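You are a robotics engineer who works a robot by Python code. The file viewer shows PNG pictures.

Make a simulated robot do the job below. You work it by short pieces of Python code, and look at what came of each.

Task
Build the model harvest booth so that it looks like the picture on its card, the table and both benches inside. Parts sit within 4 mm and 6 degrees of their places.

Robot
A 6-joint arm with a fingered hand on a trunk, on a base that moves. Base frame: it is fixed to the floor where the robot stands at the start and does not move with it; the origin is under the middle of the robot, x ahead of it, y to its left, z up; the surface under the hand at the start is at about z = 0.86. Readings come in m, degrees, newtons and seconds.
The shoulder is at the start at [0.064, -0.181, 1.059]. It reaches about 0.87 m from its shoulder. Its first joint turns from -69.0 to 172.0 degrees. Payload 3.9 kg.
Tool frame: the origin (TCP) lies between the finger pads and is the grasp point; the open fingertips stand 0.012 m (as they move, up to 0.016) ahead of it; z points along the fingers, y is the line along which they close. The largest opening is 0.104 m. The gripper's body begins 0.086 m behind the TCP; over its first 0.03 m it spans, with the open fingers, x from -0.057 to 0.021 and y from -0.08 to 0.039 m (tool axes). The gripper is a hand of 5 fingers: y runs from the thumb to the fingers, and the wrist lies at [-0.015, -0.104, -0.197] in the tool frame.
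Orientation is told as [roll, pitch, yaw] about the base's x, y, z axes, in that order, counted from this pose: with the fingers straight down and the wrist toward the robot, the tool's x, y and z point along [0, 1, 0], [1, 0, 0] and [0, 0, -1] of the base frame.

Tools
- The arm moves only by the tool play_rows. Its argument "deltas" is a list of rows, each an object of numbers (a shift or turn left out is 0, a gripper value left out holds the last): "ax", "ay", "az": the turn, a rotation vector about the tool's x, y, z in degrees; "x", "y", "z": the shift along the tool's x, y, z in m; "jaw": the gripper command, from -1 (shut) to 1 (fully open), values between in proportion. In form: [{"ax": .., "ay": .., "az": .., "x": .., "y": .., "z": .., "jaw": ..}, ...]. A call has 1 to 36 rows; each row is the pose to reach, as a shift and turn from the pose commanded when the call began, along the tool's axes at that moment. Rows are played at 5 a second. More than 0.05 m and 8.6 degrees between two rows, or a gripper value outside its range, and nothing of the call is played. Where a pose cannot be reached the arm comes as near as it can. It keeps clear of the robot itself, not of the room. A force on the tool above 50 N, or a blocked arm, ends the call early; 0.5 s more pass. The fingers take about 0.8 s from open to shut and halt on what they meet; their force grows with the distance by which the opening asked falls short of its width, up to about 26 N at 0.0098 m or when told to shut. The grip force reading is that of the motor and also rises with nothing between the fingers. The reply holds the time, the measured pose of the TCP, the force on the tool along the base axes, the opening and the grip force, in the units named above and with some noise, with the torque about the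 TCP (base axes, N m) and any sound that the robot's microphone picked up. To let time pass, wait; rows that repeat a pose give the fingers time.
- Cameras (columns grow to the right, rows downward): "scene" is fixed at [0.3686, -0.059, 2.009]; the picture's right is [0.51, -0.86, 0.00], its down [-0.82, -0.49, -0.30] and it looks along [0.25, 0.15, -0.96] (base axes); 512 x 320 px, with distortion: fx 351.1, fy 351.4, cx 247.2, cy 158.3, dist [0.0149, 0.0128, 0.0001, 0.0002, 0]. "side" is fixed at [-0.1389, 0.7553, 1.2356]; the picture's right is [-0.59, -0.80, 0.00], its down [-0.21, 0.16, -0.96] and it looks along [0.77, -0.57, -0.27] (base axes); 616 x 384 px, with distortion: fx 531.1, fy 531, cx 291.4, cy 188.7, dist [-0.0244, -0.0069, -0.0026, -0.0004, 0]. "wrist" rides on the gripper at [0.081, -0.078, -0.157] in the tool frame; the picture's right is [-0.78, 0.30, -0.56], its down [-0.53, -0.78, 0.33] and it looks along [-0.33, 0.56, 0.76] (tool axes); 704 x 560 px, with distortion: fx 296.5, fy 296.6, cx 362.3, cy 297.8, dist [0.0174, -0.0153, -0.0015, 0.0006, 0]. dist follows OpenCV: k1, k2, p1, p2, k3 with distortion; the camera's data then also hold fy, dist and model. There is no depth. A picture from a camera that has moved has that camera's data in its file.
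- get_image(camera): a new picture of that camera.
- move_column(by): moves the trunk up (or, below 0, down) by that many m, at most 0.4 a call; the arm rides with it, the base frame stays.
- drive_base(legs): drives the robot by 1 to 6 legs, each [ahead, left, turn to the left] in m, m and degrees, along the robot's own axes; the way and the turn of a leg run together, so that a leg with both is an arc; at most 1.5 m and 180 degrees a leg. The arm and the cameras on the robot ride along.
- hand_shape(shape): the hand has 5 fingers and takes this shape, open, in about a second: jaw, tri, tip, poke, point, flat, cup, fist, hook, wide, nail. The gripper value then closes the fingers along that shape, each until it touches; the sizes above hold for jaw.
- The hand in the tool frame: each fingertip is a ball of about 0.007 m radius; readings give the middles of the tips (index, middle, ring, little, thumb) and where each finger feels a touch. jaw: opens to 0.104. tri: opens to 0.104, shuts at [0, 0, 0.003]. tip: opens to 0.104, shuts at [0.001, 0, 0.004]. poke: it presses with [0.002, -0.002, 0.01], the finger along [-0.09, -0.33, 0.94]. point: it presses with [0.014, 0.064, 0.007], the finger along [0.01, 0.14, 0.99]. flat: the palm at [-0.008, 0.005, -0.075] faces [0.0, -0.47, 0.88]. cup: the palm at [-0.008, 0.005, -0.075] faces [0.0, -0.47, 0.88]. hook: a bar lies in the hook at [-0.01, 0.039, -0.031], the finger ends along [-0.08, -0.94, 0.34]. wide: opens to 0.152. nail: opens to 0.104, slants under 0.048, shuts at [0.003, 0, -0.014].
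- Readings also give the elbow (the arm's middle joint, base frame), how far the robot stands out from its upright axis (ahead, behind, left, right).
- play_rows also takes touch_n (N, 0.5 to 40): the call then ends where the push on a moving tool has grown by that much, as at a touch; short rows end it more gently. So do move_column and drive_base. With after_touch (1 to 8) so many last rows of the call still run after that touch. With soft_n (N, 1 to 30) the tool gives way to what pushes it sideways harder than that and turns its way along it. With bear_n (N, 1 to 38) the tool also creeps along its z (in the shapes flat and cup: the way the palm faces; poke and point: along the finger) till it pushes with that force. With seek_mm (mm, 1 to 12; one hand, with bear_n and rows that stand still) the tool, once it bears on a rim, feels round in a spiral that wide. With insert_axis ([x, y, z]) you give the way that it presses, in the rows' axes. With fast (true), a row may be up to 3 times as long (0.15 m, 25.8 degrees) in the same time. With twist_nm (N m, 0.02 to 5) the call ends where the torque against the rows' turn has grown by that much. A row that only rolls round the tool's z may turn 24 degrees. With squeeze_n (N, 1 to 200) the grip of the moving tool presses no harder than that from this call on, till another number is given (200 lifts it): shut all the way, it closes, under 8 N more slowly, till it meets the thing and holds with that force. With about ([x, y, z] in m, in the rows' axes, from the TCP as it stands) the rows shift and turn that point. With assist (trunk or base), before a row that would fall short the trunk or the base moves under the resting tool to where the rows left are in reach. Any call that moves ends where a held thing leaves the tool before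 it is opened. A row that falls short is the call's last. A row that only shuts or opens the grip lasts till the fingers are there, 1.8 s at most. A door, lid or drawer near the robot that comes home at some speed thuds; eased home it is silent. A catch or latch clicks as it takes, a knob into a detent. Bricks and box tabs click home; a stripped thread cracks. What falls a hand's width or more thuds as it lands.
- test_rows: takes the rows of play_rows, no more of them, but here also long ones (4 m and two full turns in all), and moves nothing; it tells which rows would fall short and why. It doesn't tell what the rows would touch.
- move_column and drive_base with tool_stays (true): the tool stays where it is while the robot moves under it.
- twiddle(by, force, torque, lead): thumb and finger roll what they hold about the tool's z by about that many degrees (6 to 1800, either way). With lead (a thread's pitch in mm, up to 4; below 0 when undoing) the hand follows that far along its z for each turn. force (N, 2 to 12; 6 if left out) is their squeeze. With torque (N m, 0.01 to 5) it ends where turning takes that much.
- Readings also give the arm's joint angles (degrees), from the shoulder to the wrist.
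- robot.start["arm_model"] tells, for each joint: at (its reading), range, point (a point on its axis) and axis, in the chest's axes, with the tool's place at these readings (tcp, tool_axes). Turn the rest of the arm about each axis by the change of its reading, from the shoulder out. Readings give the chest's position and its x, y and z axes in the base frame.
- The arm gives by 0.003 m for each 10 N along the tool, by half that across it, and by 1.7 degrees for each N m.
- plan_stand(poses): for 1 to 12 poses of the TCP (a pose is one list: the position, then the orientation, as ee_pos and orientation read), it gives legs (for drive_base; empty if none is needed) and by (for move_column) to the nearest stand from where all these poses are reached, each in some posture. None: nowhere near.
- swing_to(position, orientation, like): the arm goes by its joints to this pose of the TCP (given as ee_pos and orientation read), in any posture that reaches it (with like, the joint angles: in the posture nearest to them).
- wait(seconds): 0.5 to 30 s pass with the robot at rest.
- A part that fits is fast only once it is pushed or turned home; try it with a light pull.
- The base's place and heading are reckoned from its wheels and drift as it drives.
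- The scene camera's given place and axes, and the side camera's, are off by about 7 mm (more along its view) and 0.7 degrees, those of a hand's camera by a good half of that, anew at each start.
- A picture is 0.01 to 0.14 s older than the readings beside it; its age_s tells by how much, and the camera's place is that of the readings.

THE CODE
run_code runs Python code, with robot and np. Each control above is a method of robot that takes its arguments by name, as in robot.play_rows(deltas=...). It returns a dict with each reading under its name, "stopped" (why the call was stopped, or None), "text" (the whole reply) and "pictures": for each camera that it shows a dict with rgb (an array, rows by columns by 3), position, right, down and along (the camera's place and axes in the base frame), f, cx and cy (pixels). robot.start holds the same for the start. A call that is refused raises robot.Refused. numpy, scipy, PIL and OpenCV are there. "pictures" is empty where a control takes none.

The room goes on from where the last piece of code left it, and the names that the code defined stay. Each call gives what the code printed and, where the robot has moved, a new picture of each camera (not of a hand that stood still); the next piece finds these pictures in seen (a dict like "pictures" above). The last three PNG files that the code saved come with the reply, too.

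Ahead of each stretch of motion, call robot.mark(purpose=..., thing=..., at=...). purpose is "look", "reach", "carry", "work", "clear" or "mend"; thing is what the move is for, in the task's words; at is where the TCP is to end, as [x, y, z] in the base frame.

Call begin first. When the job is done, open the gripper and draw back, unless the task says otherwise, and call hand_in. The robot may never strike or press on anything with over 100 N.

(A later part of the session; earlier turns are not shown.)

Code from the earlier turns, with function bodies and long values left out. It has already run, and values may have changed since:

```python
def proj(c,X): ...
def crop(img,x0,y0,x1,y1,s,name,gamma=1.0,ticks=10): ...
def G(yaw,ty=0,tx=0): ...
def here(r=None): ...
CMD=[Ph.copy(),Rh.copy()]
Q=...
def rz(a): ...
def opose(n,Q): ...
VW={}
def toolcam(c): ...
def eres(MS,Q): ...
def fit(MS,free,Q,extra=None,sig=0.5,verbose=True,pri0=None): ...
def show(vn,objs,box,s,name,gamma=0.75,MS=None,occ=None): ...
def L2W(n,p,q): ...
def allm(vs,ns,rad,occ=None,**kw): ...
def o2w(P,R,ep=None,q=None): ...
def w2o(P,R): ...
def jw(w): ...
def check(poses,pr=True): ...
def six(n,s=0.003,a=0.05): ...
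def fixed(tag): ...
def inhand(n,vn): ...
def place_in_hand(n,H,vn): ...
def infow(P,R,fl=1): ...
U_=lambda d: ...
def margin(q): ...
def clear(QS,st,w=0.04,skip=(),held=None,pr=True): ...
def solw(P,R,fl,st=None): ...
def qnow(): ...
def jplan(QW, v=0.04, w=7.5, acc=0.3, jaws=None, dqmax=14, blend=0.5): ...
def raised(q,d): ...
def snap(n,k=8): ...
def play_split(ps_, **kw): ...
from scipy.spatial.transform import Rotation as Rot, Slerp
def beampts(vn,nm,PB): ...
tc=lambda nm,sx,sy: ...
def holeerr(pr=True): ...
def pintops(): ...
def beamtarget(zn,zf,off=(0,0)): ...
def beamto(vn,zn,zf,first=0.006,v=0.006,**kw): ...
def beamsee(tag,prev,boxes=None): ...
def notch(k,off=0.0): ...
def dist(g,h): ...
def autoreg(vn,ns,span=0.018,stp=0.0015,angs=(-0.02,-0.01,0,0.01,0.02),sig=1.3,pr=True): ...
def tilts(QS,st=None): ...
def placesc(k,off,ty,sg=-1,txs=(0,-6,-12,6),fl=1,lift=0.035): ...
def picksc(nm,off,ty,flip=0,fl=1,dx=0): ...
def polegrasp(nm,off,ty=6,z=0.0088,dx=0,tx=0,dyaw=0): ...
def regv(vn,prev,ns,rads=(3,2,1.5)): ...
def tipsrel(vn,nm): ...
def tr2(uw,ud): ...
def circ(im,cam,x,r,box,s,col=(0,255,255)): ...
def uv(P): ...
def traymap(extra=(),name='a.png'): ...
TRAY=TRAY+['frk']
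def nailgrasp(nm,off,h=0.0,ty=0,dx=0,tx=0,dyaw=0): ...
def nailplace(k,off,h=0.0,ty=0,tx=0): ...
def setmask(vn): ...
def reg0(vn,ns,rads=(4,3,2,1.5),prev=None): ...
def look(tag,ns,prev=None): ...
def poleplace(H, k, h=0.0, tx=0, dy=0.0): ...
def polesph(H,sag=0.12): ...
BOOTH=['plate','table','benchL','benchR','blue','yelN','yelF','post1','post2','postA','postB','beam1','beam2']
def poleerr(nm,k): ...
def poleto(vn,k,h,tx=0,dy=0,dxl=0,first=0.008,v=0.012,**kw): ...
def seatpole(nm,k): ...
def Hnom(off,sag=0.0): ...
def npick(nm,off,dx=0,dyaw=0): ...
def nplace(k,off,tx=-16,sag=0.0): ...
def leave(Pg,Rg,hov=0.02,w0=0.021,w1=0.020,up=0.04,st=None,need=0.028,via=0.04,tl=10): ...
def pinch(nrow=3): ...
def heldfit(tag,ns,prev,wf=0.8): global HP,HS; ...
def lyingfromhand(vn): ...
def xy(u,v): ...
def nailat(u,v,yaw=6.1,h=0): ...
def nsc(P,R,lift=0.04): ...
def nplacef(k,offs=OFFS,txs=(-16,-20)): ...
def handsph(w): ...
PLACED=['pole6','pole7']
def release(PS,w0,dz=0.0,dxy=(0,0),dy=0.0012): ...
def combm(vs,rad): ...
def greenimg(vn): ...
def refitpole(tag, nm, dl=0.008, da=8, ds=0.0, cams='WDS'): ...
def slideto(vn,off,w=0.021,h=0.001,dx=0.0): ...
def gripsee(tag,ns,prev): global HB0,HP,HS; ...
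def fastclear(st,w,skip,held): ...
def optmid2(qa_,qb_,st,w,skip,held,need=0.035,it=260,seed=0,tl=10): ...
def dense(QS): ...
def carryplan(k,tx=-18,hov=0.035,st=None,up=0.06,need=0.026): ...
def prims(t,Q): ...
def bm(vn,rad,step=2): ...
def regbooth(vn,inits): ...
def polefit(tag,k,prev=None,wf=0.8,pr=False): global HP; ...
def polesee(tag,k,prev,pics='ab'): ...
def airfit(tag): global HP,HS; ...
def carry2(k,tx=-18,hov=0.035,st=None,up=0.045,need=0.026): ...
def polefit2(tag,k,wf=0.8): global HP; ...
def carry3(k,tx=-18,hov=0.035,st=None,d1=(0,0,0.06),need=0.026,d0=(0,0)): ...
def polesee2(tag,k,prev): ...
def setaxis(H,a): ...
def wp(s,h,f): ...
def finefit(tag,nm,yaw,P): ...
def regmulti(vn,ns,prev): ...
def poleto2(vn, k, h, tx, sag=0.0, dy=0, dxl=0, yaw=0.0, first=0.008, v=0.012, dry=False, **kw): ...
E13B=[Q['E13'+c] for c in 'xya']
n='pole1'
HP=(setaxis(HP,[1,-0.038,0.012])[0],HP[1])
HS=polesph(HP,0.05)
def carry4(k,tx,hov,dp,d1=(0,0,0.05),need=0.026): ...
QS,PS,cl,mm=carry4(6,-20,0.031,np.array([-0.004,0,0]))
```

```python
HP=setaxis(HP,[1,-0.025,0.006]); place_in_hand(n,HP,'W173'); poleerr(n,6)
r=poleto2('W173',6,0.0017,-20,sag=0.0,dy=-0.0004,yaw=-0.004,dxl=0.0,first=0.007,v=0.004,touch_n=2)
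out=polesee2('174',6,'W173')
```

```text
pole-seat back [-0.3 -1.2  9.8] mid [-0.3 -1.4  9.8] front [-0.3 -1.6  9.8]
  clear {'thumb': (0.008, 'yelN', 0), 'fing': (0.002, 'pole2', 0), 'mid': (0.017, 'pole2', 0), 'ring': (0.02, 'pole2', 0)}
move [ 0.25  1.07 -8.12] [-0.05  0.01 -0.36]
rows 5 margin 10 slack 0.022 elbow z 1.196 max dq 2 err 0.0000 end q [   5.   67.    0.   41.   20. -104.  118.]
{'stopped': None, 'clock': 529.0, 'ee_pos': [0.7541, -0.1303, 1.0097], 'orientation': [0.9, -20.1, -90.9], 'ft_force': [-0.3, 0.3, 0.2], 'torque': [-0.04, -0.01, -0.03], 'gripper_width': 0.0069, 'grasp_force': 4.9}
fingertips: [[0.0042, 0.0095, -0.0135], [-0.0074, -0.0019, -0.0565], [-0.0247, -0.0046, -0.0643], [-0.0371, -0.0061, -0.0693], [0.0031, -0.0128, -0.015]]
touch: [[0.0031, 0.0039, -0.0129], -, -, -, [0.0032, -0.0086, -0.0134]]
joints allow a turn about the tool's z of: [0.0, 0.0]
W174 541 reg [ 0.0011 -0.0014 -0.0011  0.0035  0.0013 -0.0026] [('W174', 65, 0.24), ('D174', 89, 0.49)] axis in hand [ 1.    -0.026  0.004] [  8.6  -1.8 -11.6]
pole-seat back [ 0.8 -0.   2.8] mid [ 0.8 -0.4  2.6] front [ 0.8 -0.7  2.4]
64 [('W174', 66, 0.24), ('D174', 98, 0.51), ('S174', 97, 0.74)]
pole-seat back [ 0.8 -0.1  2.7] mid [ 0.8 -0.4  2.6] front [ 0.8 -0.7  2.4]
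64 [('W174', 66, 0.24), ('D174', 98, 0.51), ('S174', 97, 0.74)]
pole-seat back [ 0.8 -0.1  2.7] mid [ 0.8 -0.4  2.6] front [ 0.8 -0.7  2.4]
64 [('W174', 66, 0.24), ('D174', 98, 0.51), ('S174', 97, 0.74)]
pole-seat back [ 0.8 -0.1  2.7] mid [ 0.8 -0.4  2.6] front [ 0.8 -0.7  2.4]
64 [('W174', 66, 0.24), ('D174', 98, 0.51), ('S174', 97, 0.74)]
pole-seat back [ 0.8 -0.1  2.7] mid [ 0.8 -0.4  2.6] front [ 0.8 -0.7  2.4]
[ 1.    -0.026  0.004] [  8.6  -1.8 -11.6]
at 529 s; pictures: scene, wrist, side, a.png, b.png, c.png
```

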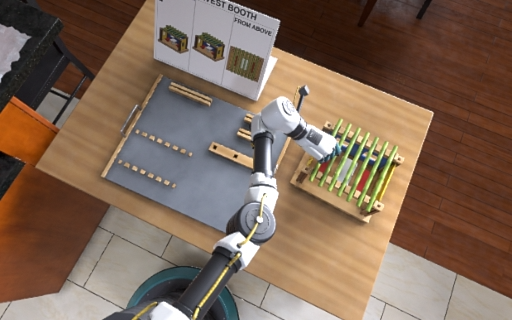

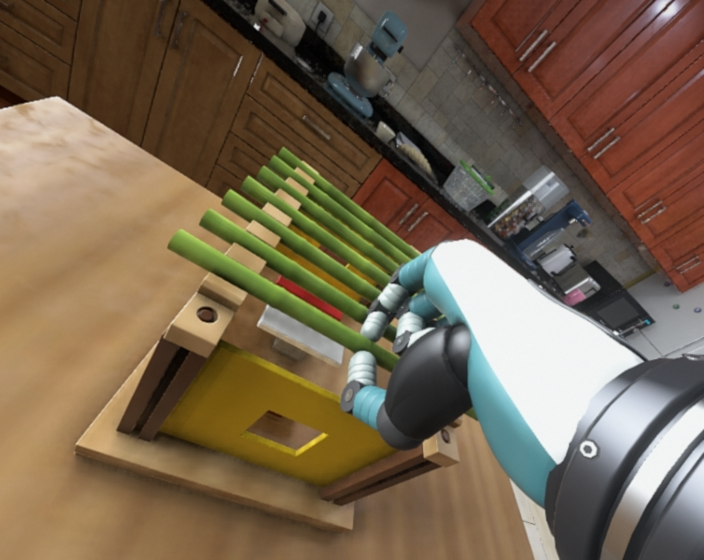

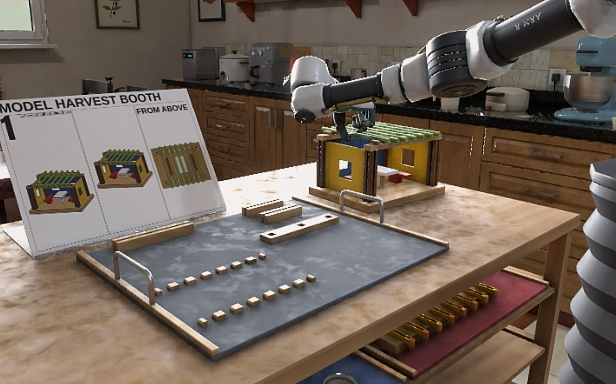

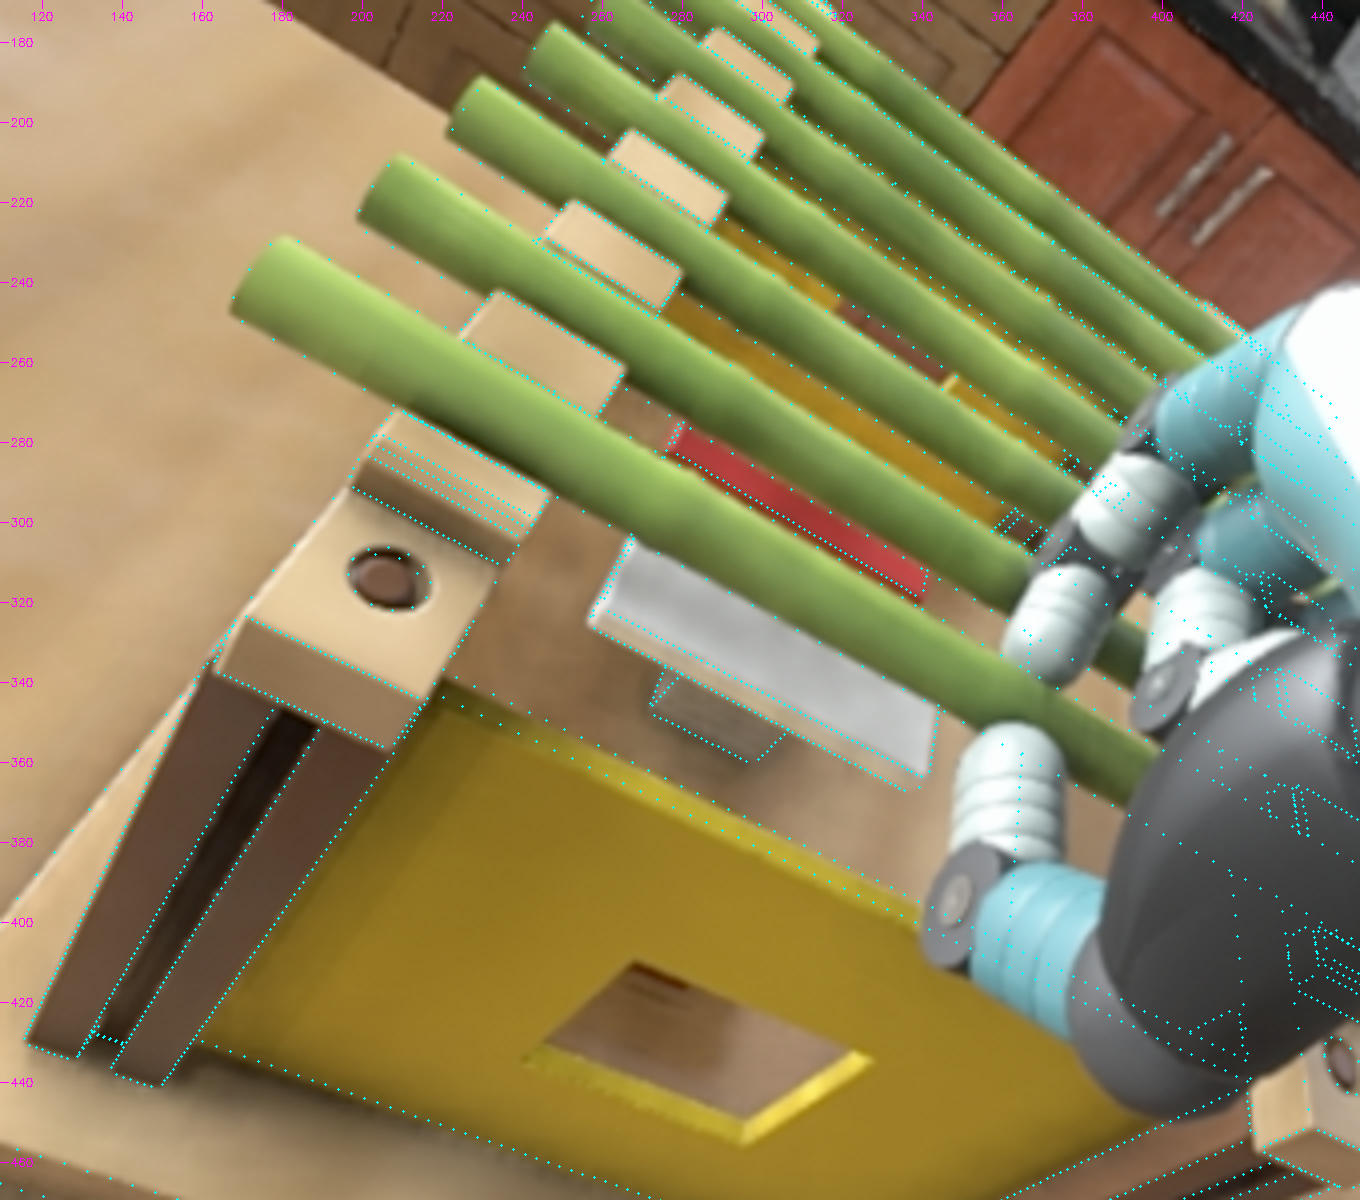

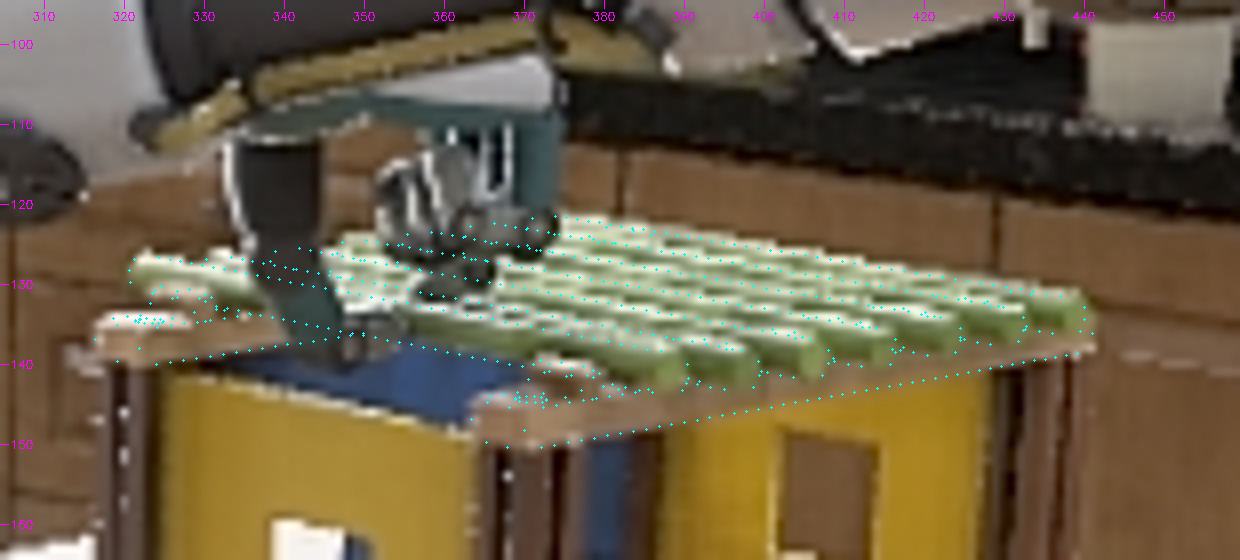

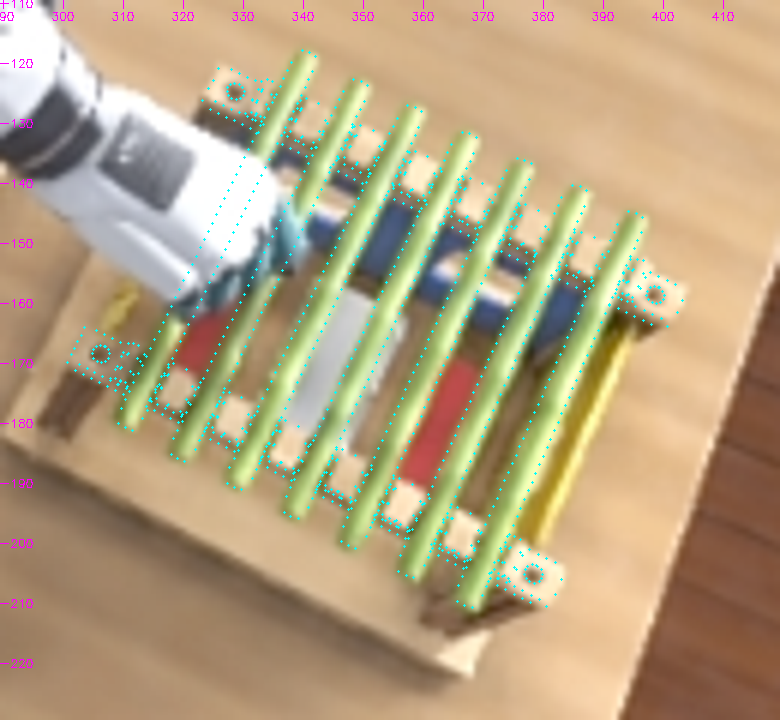

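```python
seatpole('pole1',6); PLACED.append('pole1'); TRAY.remove('pole1')
msk=VW['W174']['mask']; tc=toolcam(VW['W174']['c'])
corn=np.array([L2W('plate',(a*0.11,b*0.125,z),Q) for a in np.linspace(-1,1,5) for b in np.linspace(-1,1,5) for z in (0,0.13)])
res_=[]
for x in (0.52,0.56,0.60):
  for y in (0.0,0.04,0.08):
    for z in (1.08,1.11):
      for yw in (-75,-60,-45,-30):
        for tx in (0,-10):
            P_=np.array([x,y,z]); R_=G(yw,0,tx); q=solw(P_,R_,1)
            if q is None: continue
            U=proj(tc,(corn-P_)@R_); ins=(U[:,0]>10)&(U[:,0]<694)&(U[:,1]>10)&(U[:,1]<550); vis=ins.copy(); vis[ins]=msk[U[ins,1].astype(int),U[ins,0].astype(int)]==0
            res_.append((round(vis.mean(),2),round(min(margin(q),85-q[1])),x,y,z,yw,tx,q.round(0)))
res_=[r_ for r_ in res_ if r_[1]>=6]; res_.sort(key=lambda r_:(-r_[0],-r_[1]))
for r_ in res_[:12]: print(r_)
```

```text
at 529 s; pictures: none, as the robot has not moved
```

```python
res_=[]
for x in (0.56,0.60,0.64,0.68):
  for y in (0.0,0.05,0.10):
    for z in (1.02,1.06,1.10):
      for yw in (-75,-55,-35):
        for tx in (-10,-20,-30,-40):
            P_=np.array([x,y,z]); R_=G(yw,0,tx); q=solw(P_,R_,1)
            if q is None: continue
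            U=proj(tc,(corn-P_)@R_); ins=(U[:,0]>10)&(U[:,0]<694)&(U[:,1]>10)&(U[:,1]<550); vis=ins.copy(); vis[ins]=msk[U[ins,1].astype(int),U[ins,0].astype(int)]==0
            res_.append((round(vis.mean(),2),round(min(margin(q),85-q[1])),x,y,z,yw,tx,q.round(0)))
print(len(res_)); res_=[r_ for r_ in res_ if r_[1]>=5]; res_.sort(key=lambda r_:(-r_[0],-r_[1]))
for r_ in res_[:25]: print(r_)
```

```text
119
(np.float64(0.24), 8, 0.68, 0.1, 1.02, -35, -40, array([ -15.,   56.,    0.,   93.,  -17., -107.,  109.]))
at 529 s; pictures: none, as the robot has not moved
```

```python
res_=[]
for x in (0.60,0.65,0.70,0.75):
  for y in (0.05,0.10,0.15):
    for z in (0.97,1.0,1.04):
      for yw in (-90,-70,-50):
        for tx in (0,-15,-30):
          for ty in (0,15,-15):
            P_=np.array([x,y,z]); R_=G(yw,ty,tx); U=proj(tc,(corn-P_)@R_); ins=(U[:,0]>10)&(U[:,0]<694)&(U[:,1]>10)&(U[:,1]<550); vis=ins.copy(); vis[ins]=msk[U[ins,1].astype(int),U[ins,0].astype(int)]==0
            if vis.mean()<0.5: continue
            q=solw(P_,R_,1)
            if q is None: continue
            res_.append((round(vis.mean(),2),round(min(margin(q),85-q[1])),x,y,z,yw,tx,ty,q.round(0)))
print(len(res_)); res_=[r_ for r_ in res_ if r_[1]>=6]; res_.sort(key=lambda r_:(-r_[0],-r_[1]))
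for r_ in res_[:25]: print(r_)
```

```text
517
(np.float64(0.96), 12, 0.75, 0.1, 1.04, -90, 0, 0, array([  60.,   51.,    0.,   17.,  -11., -103.,  112.]))
(np.float64(0.96), 11, 0.75, 0.15, 1.0, -90, 0, 15, array([  39.,   47.,    0.,   41.,   -3., -104.,  130.]))
(np.float64(0.96), 7, 0.65, 0.15, 1.0, -70, 0, 15, array([ -13.,   73.,    0.,  100.,   43., -108.,  157.]))
(np.float64(0.94), 16, 0.75, 0.15, 0.97, -90, 0, 15, array([ 40.,  45.,   0.,  35.,  -5., -99., 132.]))
(np.float64(0.94), 13, 0.7, 0.15, 0.97, -70, 0, -15, array([  54.,   44.,    0.,   18.,   -9., -102.,   96.]))
(np.float64(0.94), 10, 0.7, 0.15, 0.97, -70, 0, 15, array([   4.,   57.,    0.,   80.,   21., -105.,  136.]))
(np.float64(0.94), 7, 0.75, 0.1, 1.0, -90, 0, 15, array([  23.,   56.,    0.,   55.,   13., -108.,  135.]))
(np.float64(0.92), 11, 0.75, 0.1, 0.97, -90, 0, 15, array([  24.,   53.,    0.,   51.,   10., -104.,  135.]))
(np.float64(0.92), 10, 0.7, 0.15, 1.0, -70, -15, -15, array([  53.,   40.,    0.,   19.,  -25., -105.,   96.]))
(np.float64(0.92), 6, 0.7, 0.1, 0.97, -70, 0, 0, array([   4.,   62.,    0.,   73.,   32., -109.,  125.]))
(np.float64(0.9), 18, 0.75, 0.05, 0.97, -90, 0, 0, array([ 44.,  54.,   0.,  21.,   3., -97., 115.]))
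(np.float64(0.9), 17, 0.75, 0.15, 0.97, -70, 0, 15, array([ 18.,  52.,   0.,  61.,  10., -98., 124.]))
(np.float64(0.9), 14, 0.75, 0.1, 1.0, -90, -15, 15, array([  46.,   45.,    0.,   24.,  -20., -101.,  129.]))
(np.float64(0.9), 13, 0.75, 0.05, 0.97, -90, 0, 15, array([   5.,   63.,    0.,   62.,   29., -102.,  143.]))
(np.float64(0.9), 13, 0.75, 0.05, 0.97, -90, -15, 15, array([  31.,   49.,    0.,   35.,   -8., -102.,  131.]))
(np.float64(0.9), 7, 0.7, 0.15, 1.0, -70, 0, 15, array([   2.,   62.,    0.,   84.,   26., -108.,  138.]))
(np.float64(0.9), 6, 0.7, 0.15, 1.04, -70, -30, -15, array([  52.,   38.,    0.,   22.,  -40., -109.,   93.]))
(np.float64(0.88), 10, 0.75, 0.05, 1.0, -90, 0, 0, array([  38.,   57.,    0.,   33.,    8., -105.,  115.]))
(np.float64(0.88), 7, 0.75, 0.1, 1.04, -90, -15, 15, array([  44.,   47.,    0.,   33.,  -18., -108.,  125.]))
(np.float64(0.88), 6, 0.65, 0.05, 0.97, -70, 0, -15, array([ -18.,   79.,    0.,   82.,   65., -106.,  131.]))
(np.float64(0.88), 6, 0.7, 0.15, 0.97, -70, -15, 0, array([  31.,   41.,    0.,   48.,  -13., -109.,  110.]))
(np.float64(0.86), 21, 0.75, 0.15, 0.97, -70, 0, 0, array([ 46.,  46.,   0.,  28.,  -5., -94., 104.]))
(np.float64(0.86), 20, 0.75, 0.1, 0.97, -70, 0, 15, array([ -1.,  64.,   0.,  72.,  28., -95., 134.]))
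(np.float64(0.86), 13, 0.75, 0.15, 1.0, -70, 0, 15, array([  18.,   55.,    0.,   65.,   12., -102.,  124.]))
(np.float64(0.86), 10, 0.75, 0.05, 1.0, -90, 0, 15, array([   1.,   68.,    0.,   67.,   36., -105.,  145.]))
at 529 s; pictures: none, as the robot has not moved
```

```python
Pf=np.array([0.715,0.14,1.005]); Rf=G(-70,8,-8); qf=solw(Pf,Rf,1); print(infow(Pf,Rf))
q0=qnow(); q1=raised(q0,U_(0.032)); print(q1.round(0))
mid=optmid2(q1,qf,here(),0.019,(),None,need=0.03,tl=12)
W_=[q0,q1]+mid[2::2]; J_=[jw(0.019)]*4+list(np.linspace(jw(0.019),1,len(W_)-3)[1:])
QS,PS=jplan(W_,v=0.035,w=7.5,acc=0.3,jaws=J_); mm=check(PS); print(tilts(QS))
for q,p in zip(QS,PS):
    w_=(p[2]+1)/2*0.1025; c_=clear([q],here(),w_,pr=False); print(o2w(p[0],p[1])[0].round(3),round(w_,3),round(margin(q)),min((v[0],k_,v[1]) for k_,v in c_.items()))
print(clear([qf],here(),0.1025,pr=False))
```

```text
q [  20.   51.    0.   66.    4. -112.  118.] m 2 slack 0.073 elbow [0.41 0.03 1.14]
[  -8.   75.    0.   51.   36. -107.  124.]
  mid [ 0.379  0.031  7.011  9.834 20.093]
rows 13 margin 3 slack 0.026 elbow z 1.138 max dq 8 err 0.0000 end q [  20.   51.    0.   66.    4. -112.  118.]
[20. 20. 15. 10.  7.  8.  9. 10. 10.  9. 10. 11. 11.]
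[ 0.755 -0.112  1.02 ] 0.019 10 (0.003, 'thumb', 'pole1')
[ 0.755 -0.112  1.036] 0.019 9 (0.016, 'thumb', 'pole1')
[ 0.757 -0.086  1.039] 0.019 9 (0.028, 'fing', 'pole1')
[ 0.762 -0.055  1.031] 0.019 10 (0.03, 'fing', 'pole1')
[ 0.769 -0.026  1.016] 0.019 13 (0.039, 'fing', 'yelN')
[0.774 0.002 0.999] 0.026 16 (0.044, 'fing', 'yelN')
[0.777 0.03  0.981] 0.038 19 (0.052, 'fing', 'yelN')
[0.776 0.06  0.967] 0.051 21 (0.073, 'fing', 'yelN')
[0.769 0.092 0.96 ] 0.065 21 (0.08, 'thumb', 'rackYN')
[0.754 0.12  0.965] 0.079 18 (0.083, 'thumb', 'rackYN')
[0.735 0.134 0.983] 0.092 10 (0.098, 'thumb', 'rackYN')
[0.722 0.138 0.998] 0.099 5 (0.112, 'thumb', 'rackYN')
[0.715 0.14  1.005] 0.102 3 (0.12, 'thumb', 'rackYN')
{'thumb': (0.12, 'rackYN', 0), 'fing': (0.132, 'rackYN', 0), 'mid': (0.143, 'rackYN', 0), 'ring': (0.147, 'rackYN', 0), 'palm': (0.176, 'rackYN', 0), 'cam': (0.23, 'card', 0), 'elbow': (0.205, 'tray', 0), 'forearm': (0.217, 'frk', 0), 'wrist': (0.207, 'combA', 0)}
at 529 s; pictures: none, as the robot has not moved
```

```python
Pf=np.array([0.755,0.115,0.99]); Rf=G(-74,8,-6); qf=solw(Pf,Rf,1); print(infow(Pf,Rf))
mid=optmid2(q1,qf,here(),0.019,(),None,need=0.03,tl=12)
W_=[q0,q1]+mid[2::2]; J_=[jw(0.019)]*4+list(np.linspace(jw(0.019),1,len(W_)-3)[1:])
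QS,PS=jplan(W_,v=0.033,w=7.5,acc=0.3,jaws=J_); mm=check(PS); print(tilts(QS))
for q,p in zip(QS,PS):
    w_=(p[2]+1)/2*0.1025; c_=clear([q],here(),w_,pr=False); print(o2w(p[0],p[1])[0].round(3),round(w_,3),round(margin(q)),min((v[0],k_,v[1]) for k_,v in c_.items()))
print(clear([qf],here(),0.1025,pr=False))
```

```text
q [  29.   51.    0.   49.    1. -102.  115.] m 12 slack 0.034 elbow [0.42 0.05 1.15]
  mid [ 0.276  0.036  8.325  8.835 20.093]
rows 11 margin 9 slack 0.026 elbow z 1.155 max dq 12 err 0.0000 end q [  29.   51.    0.   49.    1. -102.  115.]
[20. 20. 18. 16. 13.  9.  6.  4.  4.  8. 10.]
[ 0.755 -0.112  1.02 ] 0.019 10 (0.003, 'thumb', 'pole1')
[ 0.755 -0.112  1.037] 0.019 9 (0.017, 'thumb', 'pole1')
[ 0.759 -0.084  1.038] 0.019 9 (0.028, 'fing', 'pole1')
[ 0.765 -0.052  1.035] 0.019 9 (0.039, 'fing', 'pole1')
[ 0.767 -0.019  1.031] 0.019 10 (0.057, 'fing', 'pole1')
[0.767 0.013 1.025] 0.021 11 (0.072, 'ring', 'beam2')
[0.764 0.043 1.014] 0.041 12 (0.081, 'fing', 'yelN')
[0.759 0.07  0.996] 0.066 13 (0.084, 'fing', 'yelN')
[0.756 0.093 0.986] 0.087 13 (0.098, 'fing', 'yelN')
[0.756 0.107 0.988] 0.098 13 (0.104, 'thumb', 'rackYN')
[0.755 0.115 0.99 ] 0.102 13 (0.103, 'thumb', 'rackYN')
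{'thumb': (0.103, 'rackYN', 0), 'fing': (0.117, 'yelN', 0), 'mid': (0.126, 'rackYN', 0), 'ring': (0.127, 'rackYN', 0), 'palm': (0.157, 'rackYN', 0), 'cam': (0.185, 'card', 0), 'elbow': (0.22, 'handleR', 0), 'forearm': (0.203, 'frk', 0), 'wrist': (0.194, 'frk', 0)}
at 529 s; pictures: none, as the robot has not moved
```

```python
robot.mark(purpose='clear',thing='harvest booth, last pole laid',at=list(map(float,PS[-1][0])))
r=release(PS,0.019,dz=0.0014)
snap('W175'); fixed('175'); setmask('W175')
x0=np.array([Q['W172:%d'%i] for i in range(6)])
regbooth('W175',[x0,np.zeros(6),x0+[0,0.002,0,0,0,0],x0+[0,-0.002,0,0,0,0],x0+[-0.002,0,0,0,0,0],x0+[0.002,0,0,0,0,0]])
crop(VW['W175']['c']['rgb'],230,60,520,330,5,'a.png',0.75,20)
crop(VW['D175']['c']['rgb'],295,100,465,225,8,'b.png',0.75,10)
crop(VW['S175']['c']['rgb'],280,105,420,230,9,'c.png',0.9,10)
```

```text
None 0.02 None [-0.2, 0.4, -1.1]
{'stopped': None, 'clock': 533.9, 'ee_pos': [0.7591, 0.0932, 0.9879], 'orientation': [8.0, -5.9, -76.2], 'ft_force': [-1.0, -0.4, -0.2], 'torque': [0.0, -0.02, -0.03], 'gripper_width': 0.0966, 'grasp_force': 0.0}
fingertips: [[0.0013, 0.0577, 0.0026], [-0.0088, -0.0039, -0.0468], [-0.0251, -0.0065, -0.0554], [-0.0358, -0.0083, -0.0625], [0.0, -0.0587, 0.0007]]
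joints allow a turn about the tool's z of: [10.0, -40.0]
    414 [ 0.0011 -0.0028  0.0003  0.0021 -0.     -0.0013]
    414 [ 0.0011 -0.0028  0.0003  0.0021 -0.     -0.0013]
    414 [ 0.0011 -0.0028  0.0003  0.0021 -0.     -0.0013]
    414 [ 0.0011 -0.0028  0.0003  0.0021 -0.     -0.0013]
    414 [ 0.0011 -0.0028  0.0003  0.0021 -0.     -0.0013]
    414 [ 0.0011 -0.0028  0.0003  0.0021 -0.     -0.0013]
at 537 s; pictures: scene, wrist, side, a.png, b.png, c.png
```

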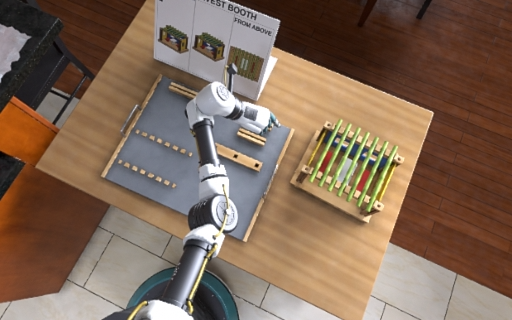

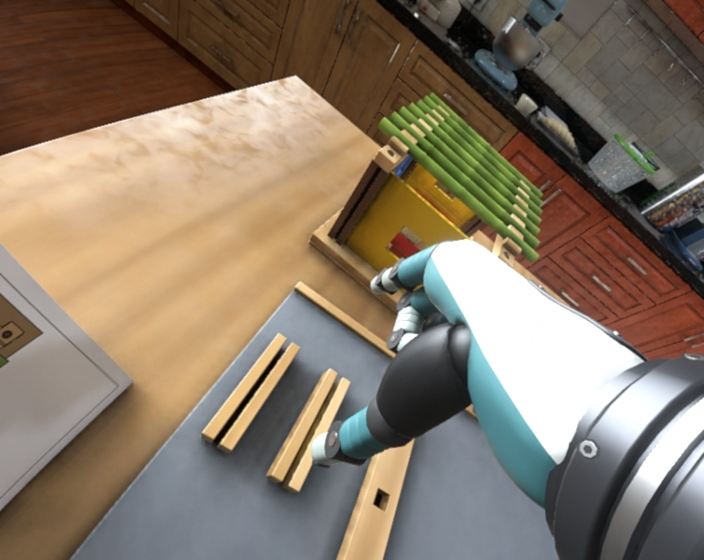

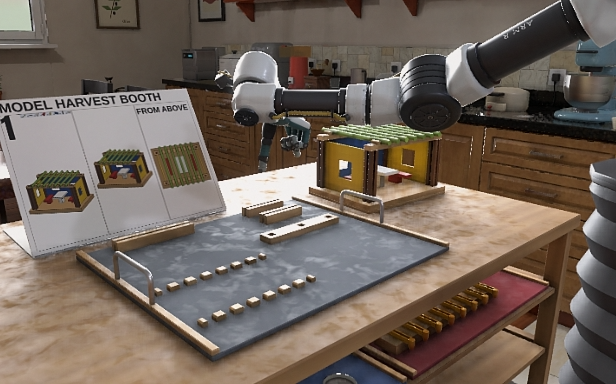

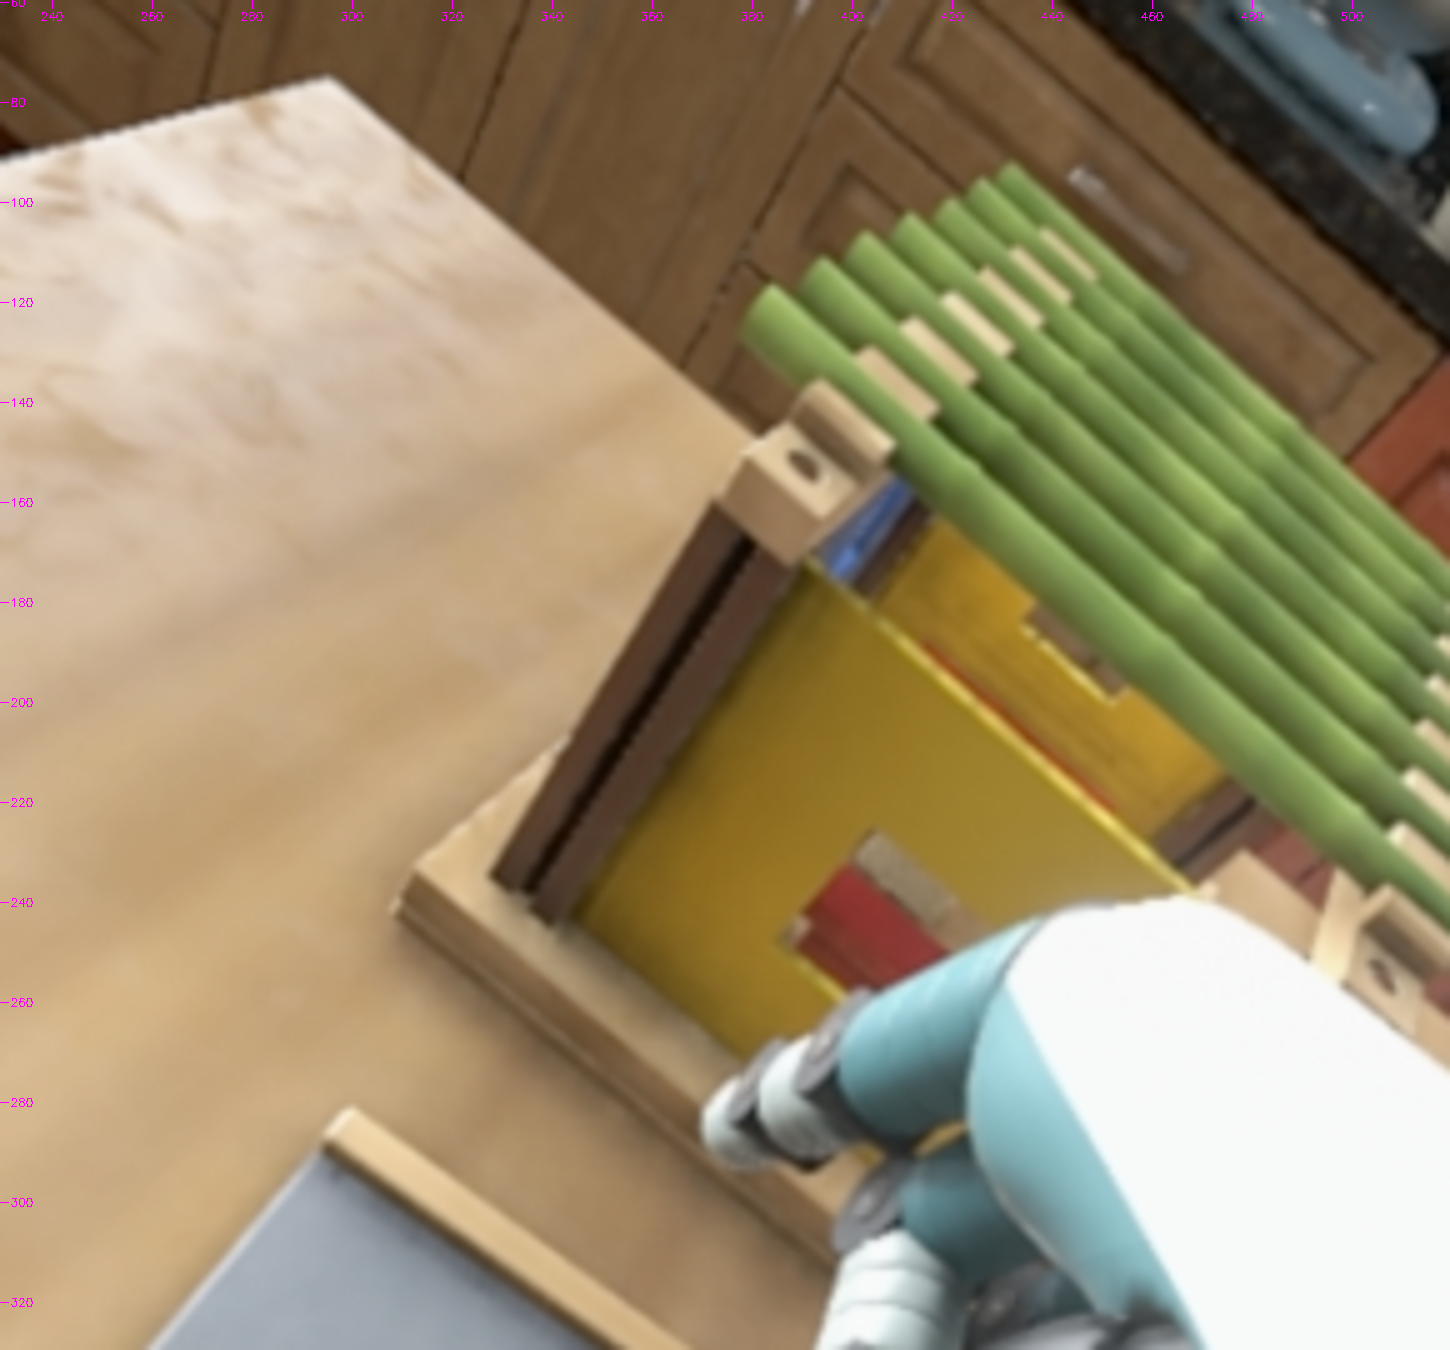

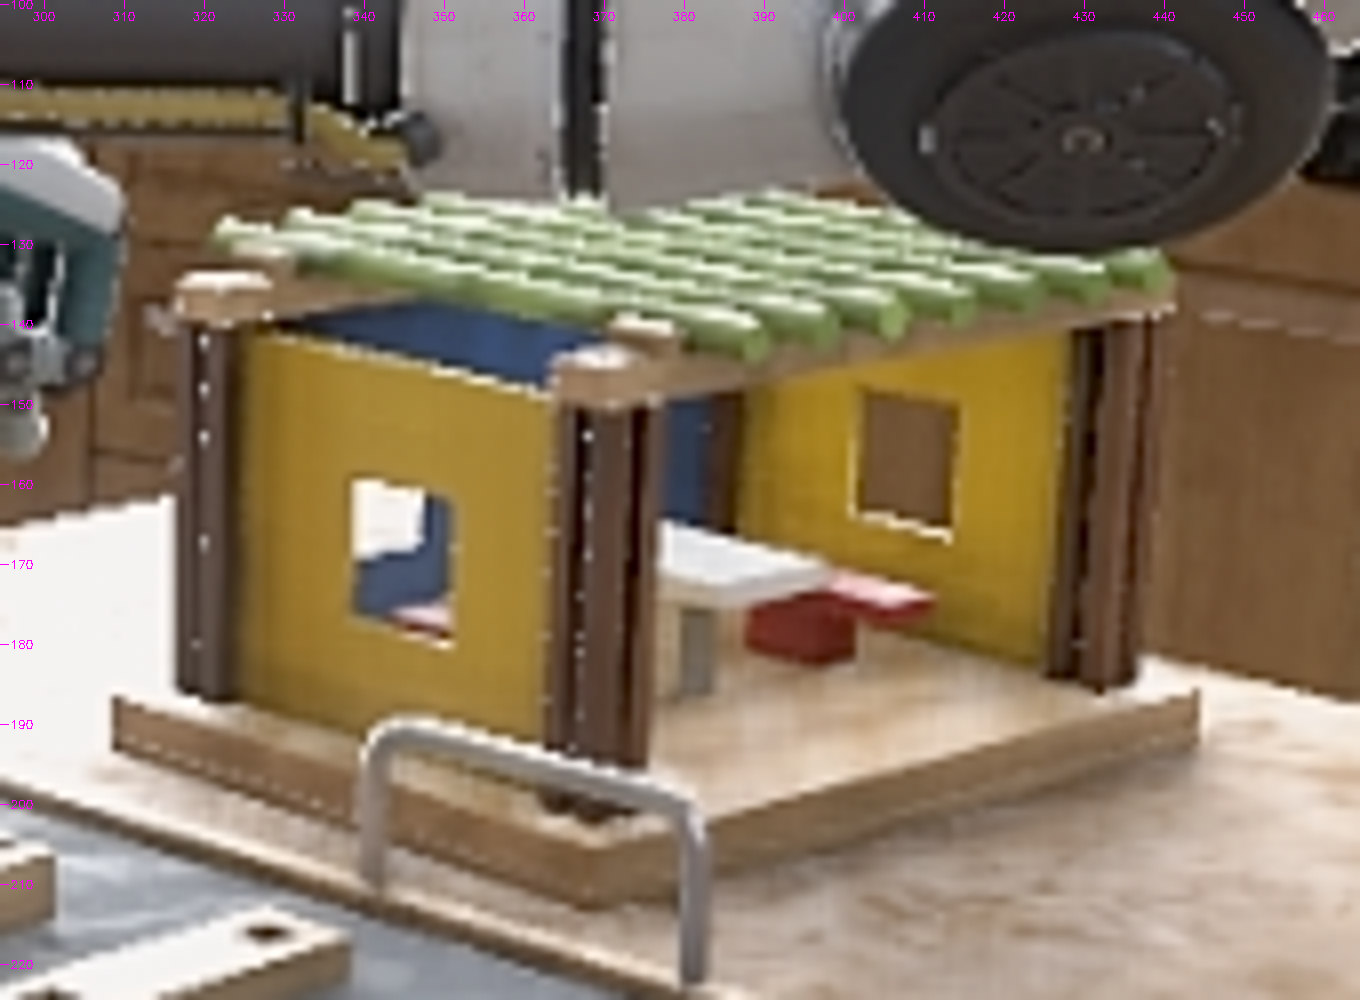

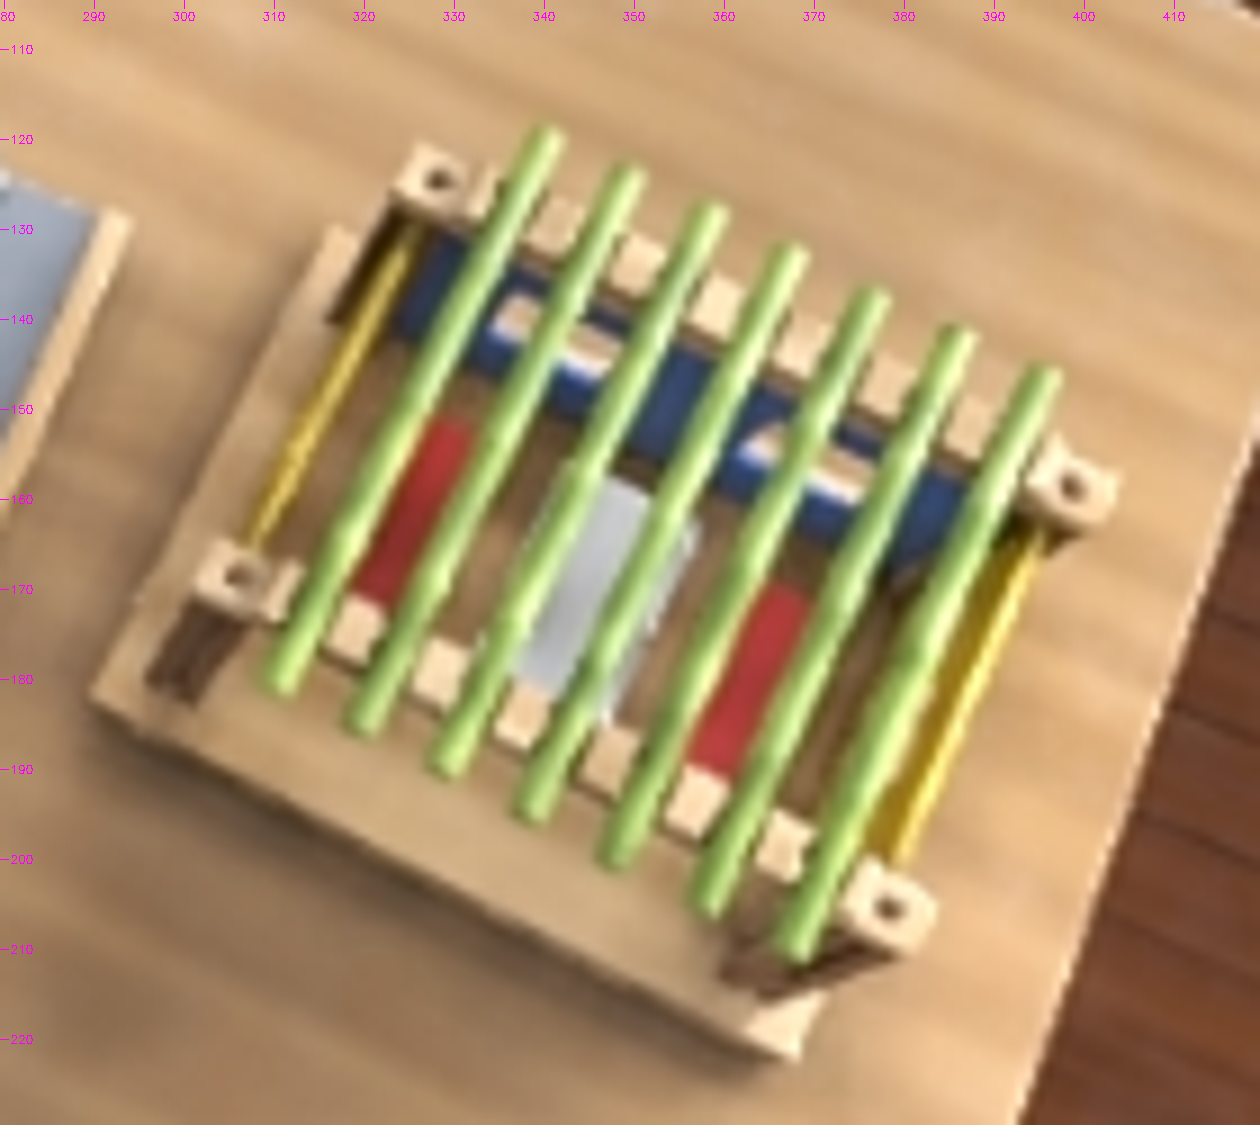

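```python
Rp_=rz(Q['plate.a']); c0=L2W('plate',(0,0,0),Q); Qs=dict(Q)
for k_,nm in enumerate(PLACED):
    for rad in (1.5,1.2):
        M_=allm(['W175'],[nm],rad,step=1.0)+allm(['S175','D175'],[nm],1.0,step=1.0)
        fit(M_,six(nm,0.002,0.02),Q,verbose=False)
    print(k_,nm,end=' '); poleerr(nm,k_)
for nm in BOOTH[1:]:
    R0_,t0_=opose(nm,Q); M_=allm(['W175','W172','W166'],[nm],1.5,step=1.5)+allm(['S175','D175'],[nm],1.0,step=1.0)
    es=np.concatenate(eres(M_,Q)) if M_ else np.array([np.nan])
    print(nm,(Rp_.T@(t0_-c0)*1000).round(1),Rot.from_matrix(Rp_.T@R0_).as_euler('xyz',degrees=True).round(1),len(es),np.median(np.abs(es)).round(2))
Q.update(Qs)
show('W175',BOOTH+PLACED,(290,70,560,300),5,'a.png')
im=VW['W155']['c']['rgb']; crop(im,370,0,704,250,4,'b.png',0.75,20)
crop(VW['D175']['c']['rgb'],0,95,225,235,6,'c.png',0.9,20)
```

```text
0 pole6 pole-seat back [-0.3 -1.2 -0.2] mid [-0.3 -1.  -0.1] front [-0.3 -0.8 -0.1]
1 pole7 pole-seat back [-0.1 -1.  -0.3] mid [-0.1 -0.8 -0.2] front [-0.1 -0.5 -0.1]
2 pole3 pole-seat back [-1.4 -0.2 -0.3] mid [-1.4  0.2 -0.1] front [-1.4  0.5  0.1]
3 pole4 pole-seat back [0.2 0.1 0. ] mid [0.2 0.6 0.4] front [0.2 1.2 0.7]
4 pole5 pole-seat back [1.2 0.5 0.4] mid [1.2 0.6 0.5] front [1.2 0.7 0.6]
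5 pole2 pole-seat back [0.3 0.1 0.6] mid [0.3 0.1 0.6] front [0.3 0.  0.5]
6 pole1 pole-seat back [-0.1  0.1  1. ] mid [-0.1  0.1  0.9] front [-0.1  0.2  0.9]
table [0. 0. 0.] [0. 0. 0.] 381 0.42
benchL [-0.  66.1  0. ] [0. 0. 0.] 203 0.37
benchR [  0.  -66.1   0. ] [0. 0. 0.] 197 0.42
blue [80.1 -0.   0. ] [0. 0. 0.] 51 0.54
yelN [ -0. 115.   0.] [  0.   0. -90.] 656 0.48
yelF [   0.  -114.6    0. ] [  0.    0.  -90.1] 318 0.61
post1 [ 80.1 115.    0. ] [0. 0. 0.] 1122 0.36
post2 [  80.1 -115.     0. ] [0. 0. 0.] 89 0.27
postA [ -79.9 -114.7   -0.2] [-0.2 -0.2  0.4] 443 0.24
postB [-79.5 115.3  -0.7] [-0.1 -0.2  0. ] 787 0.22
beam1 [ 79.7  -0.8 120. ] [ 0.   0.  -0.1] 2022 0.42
beam2 [-79.6   0.2 120. ] [ 0.   0.  -0.1] 745 0.36
at 537 s; pictures: a.png, b.png, c.png
```

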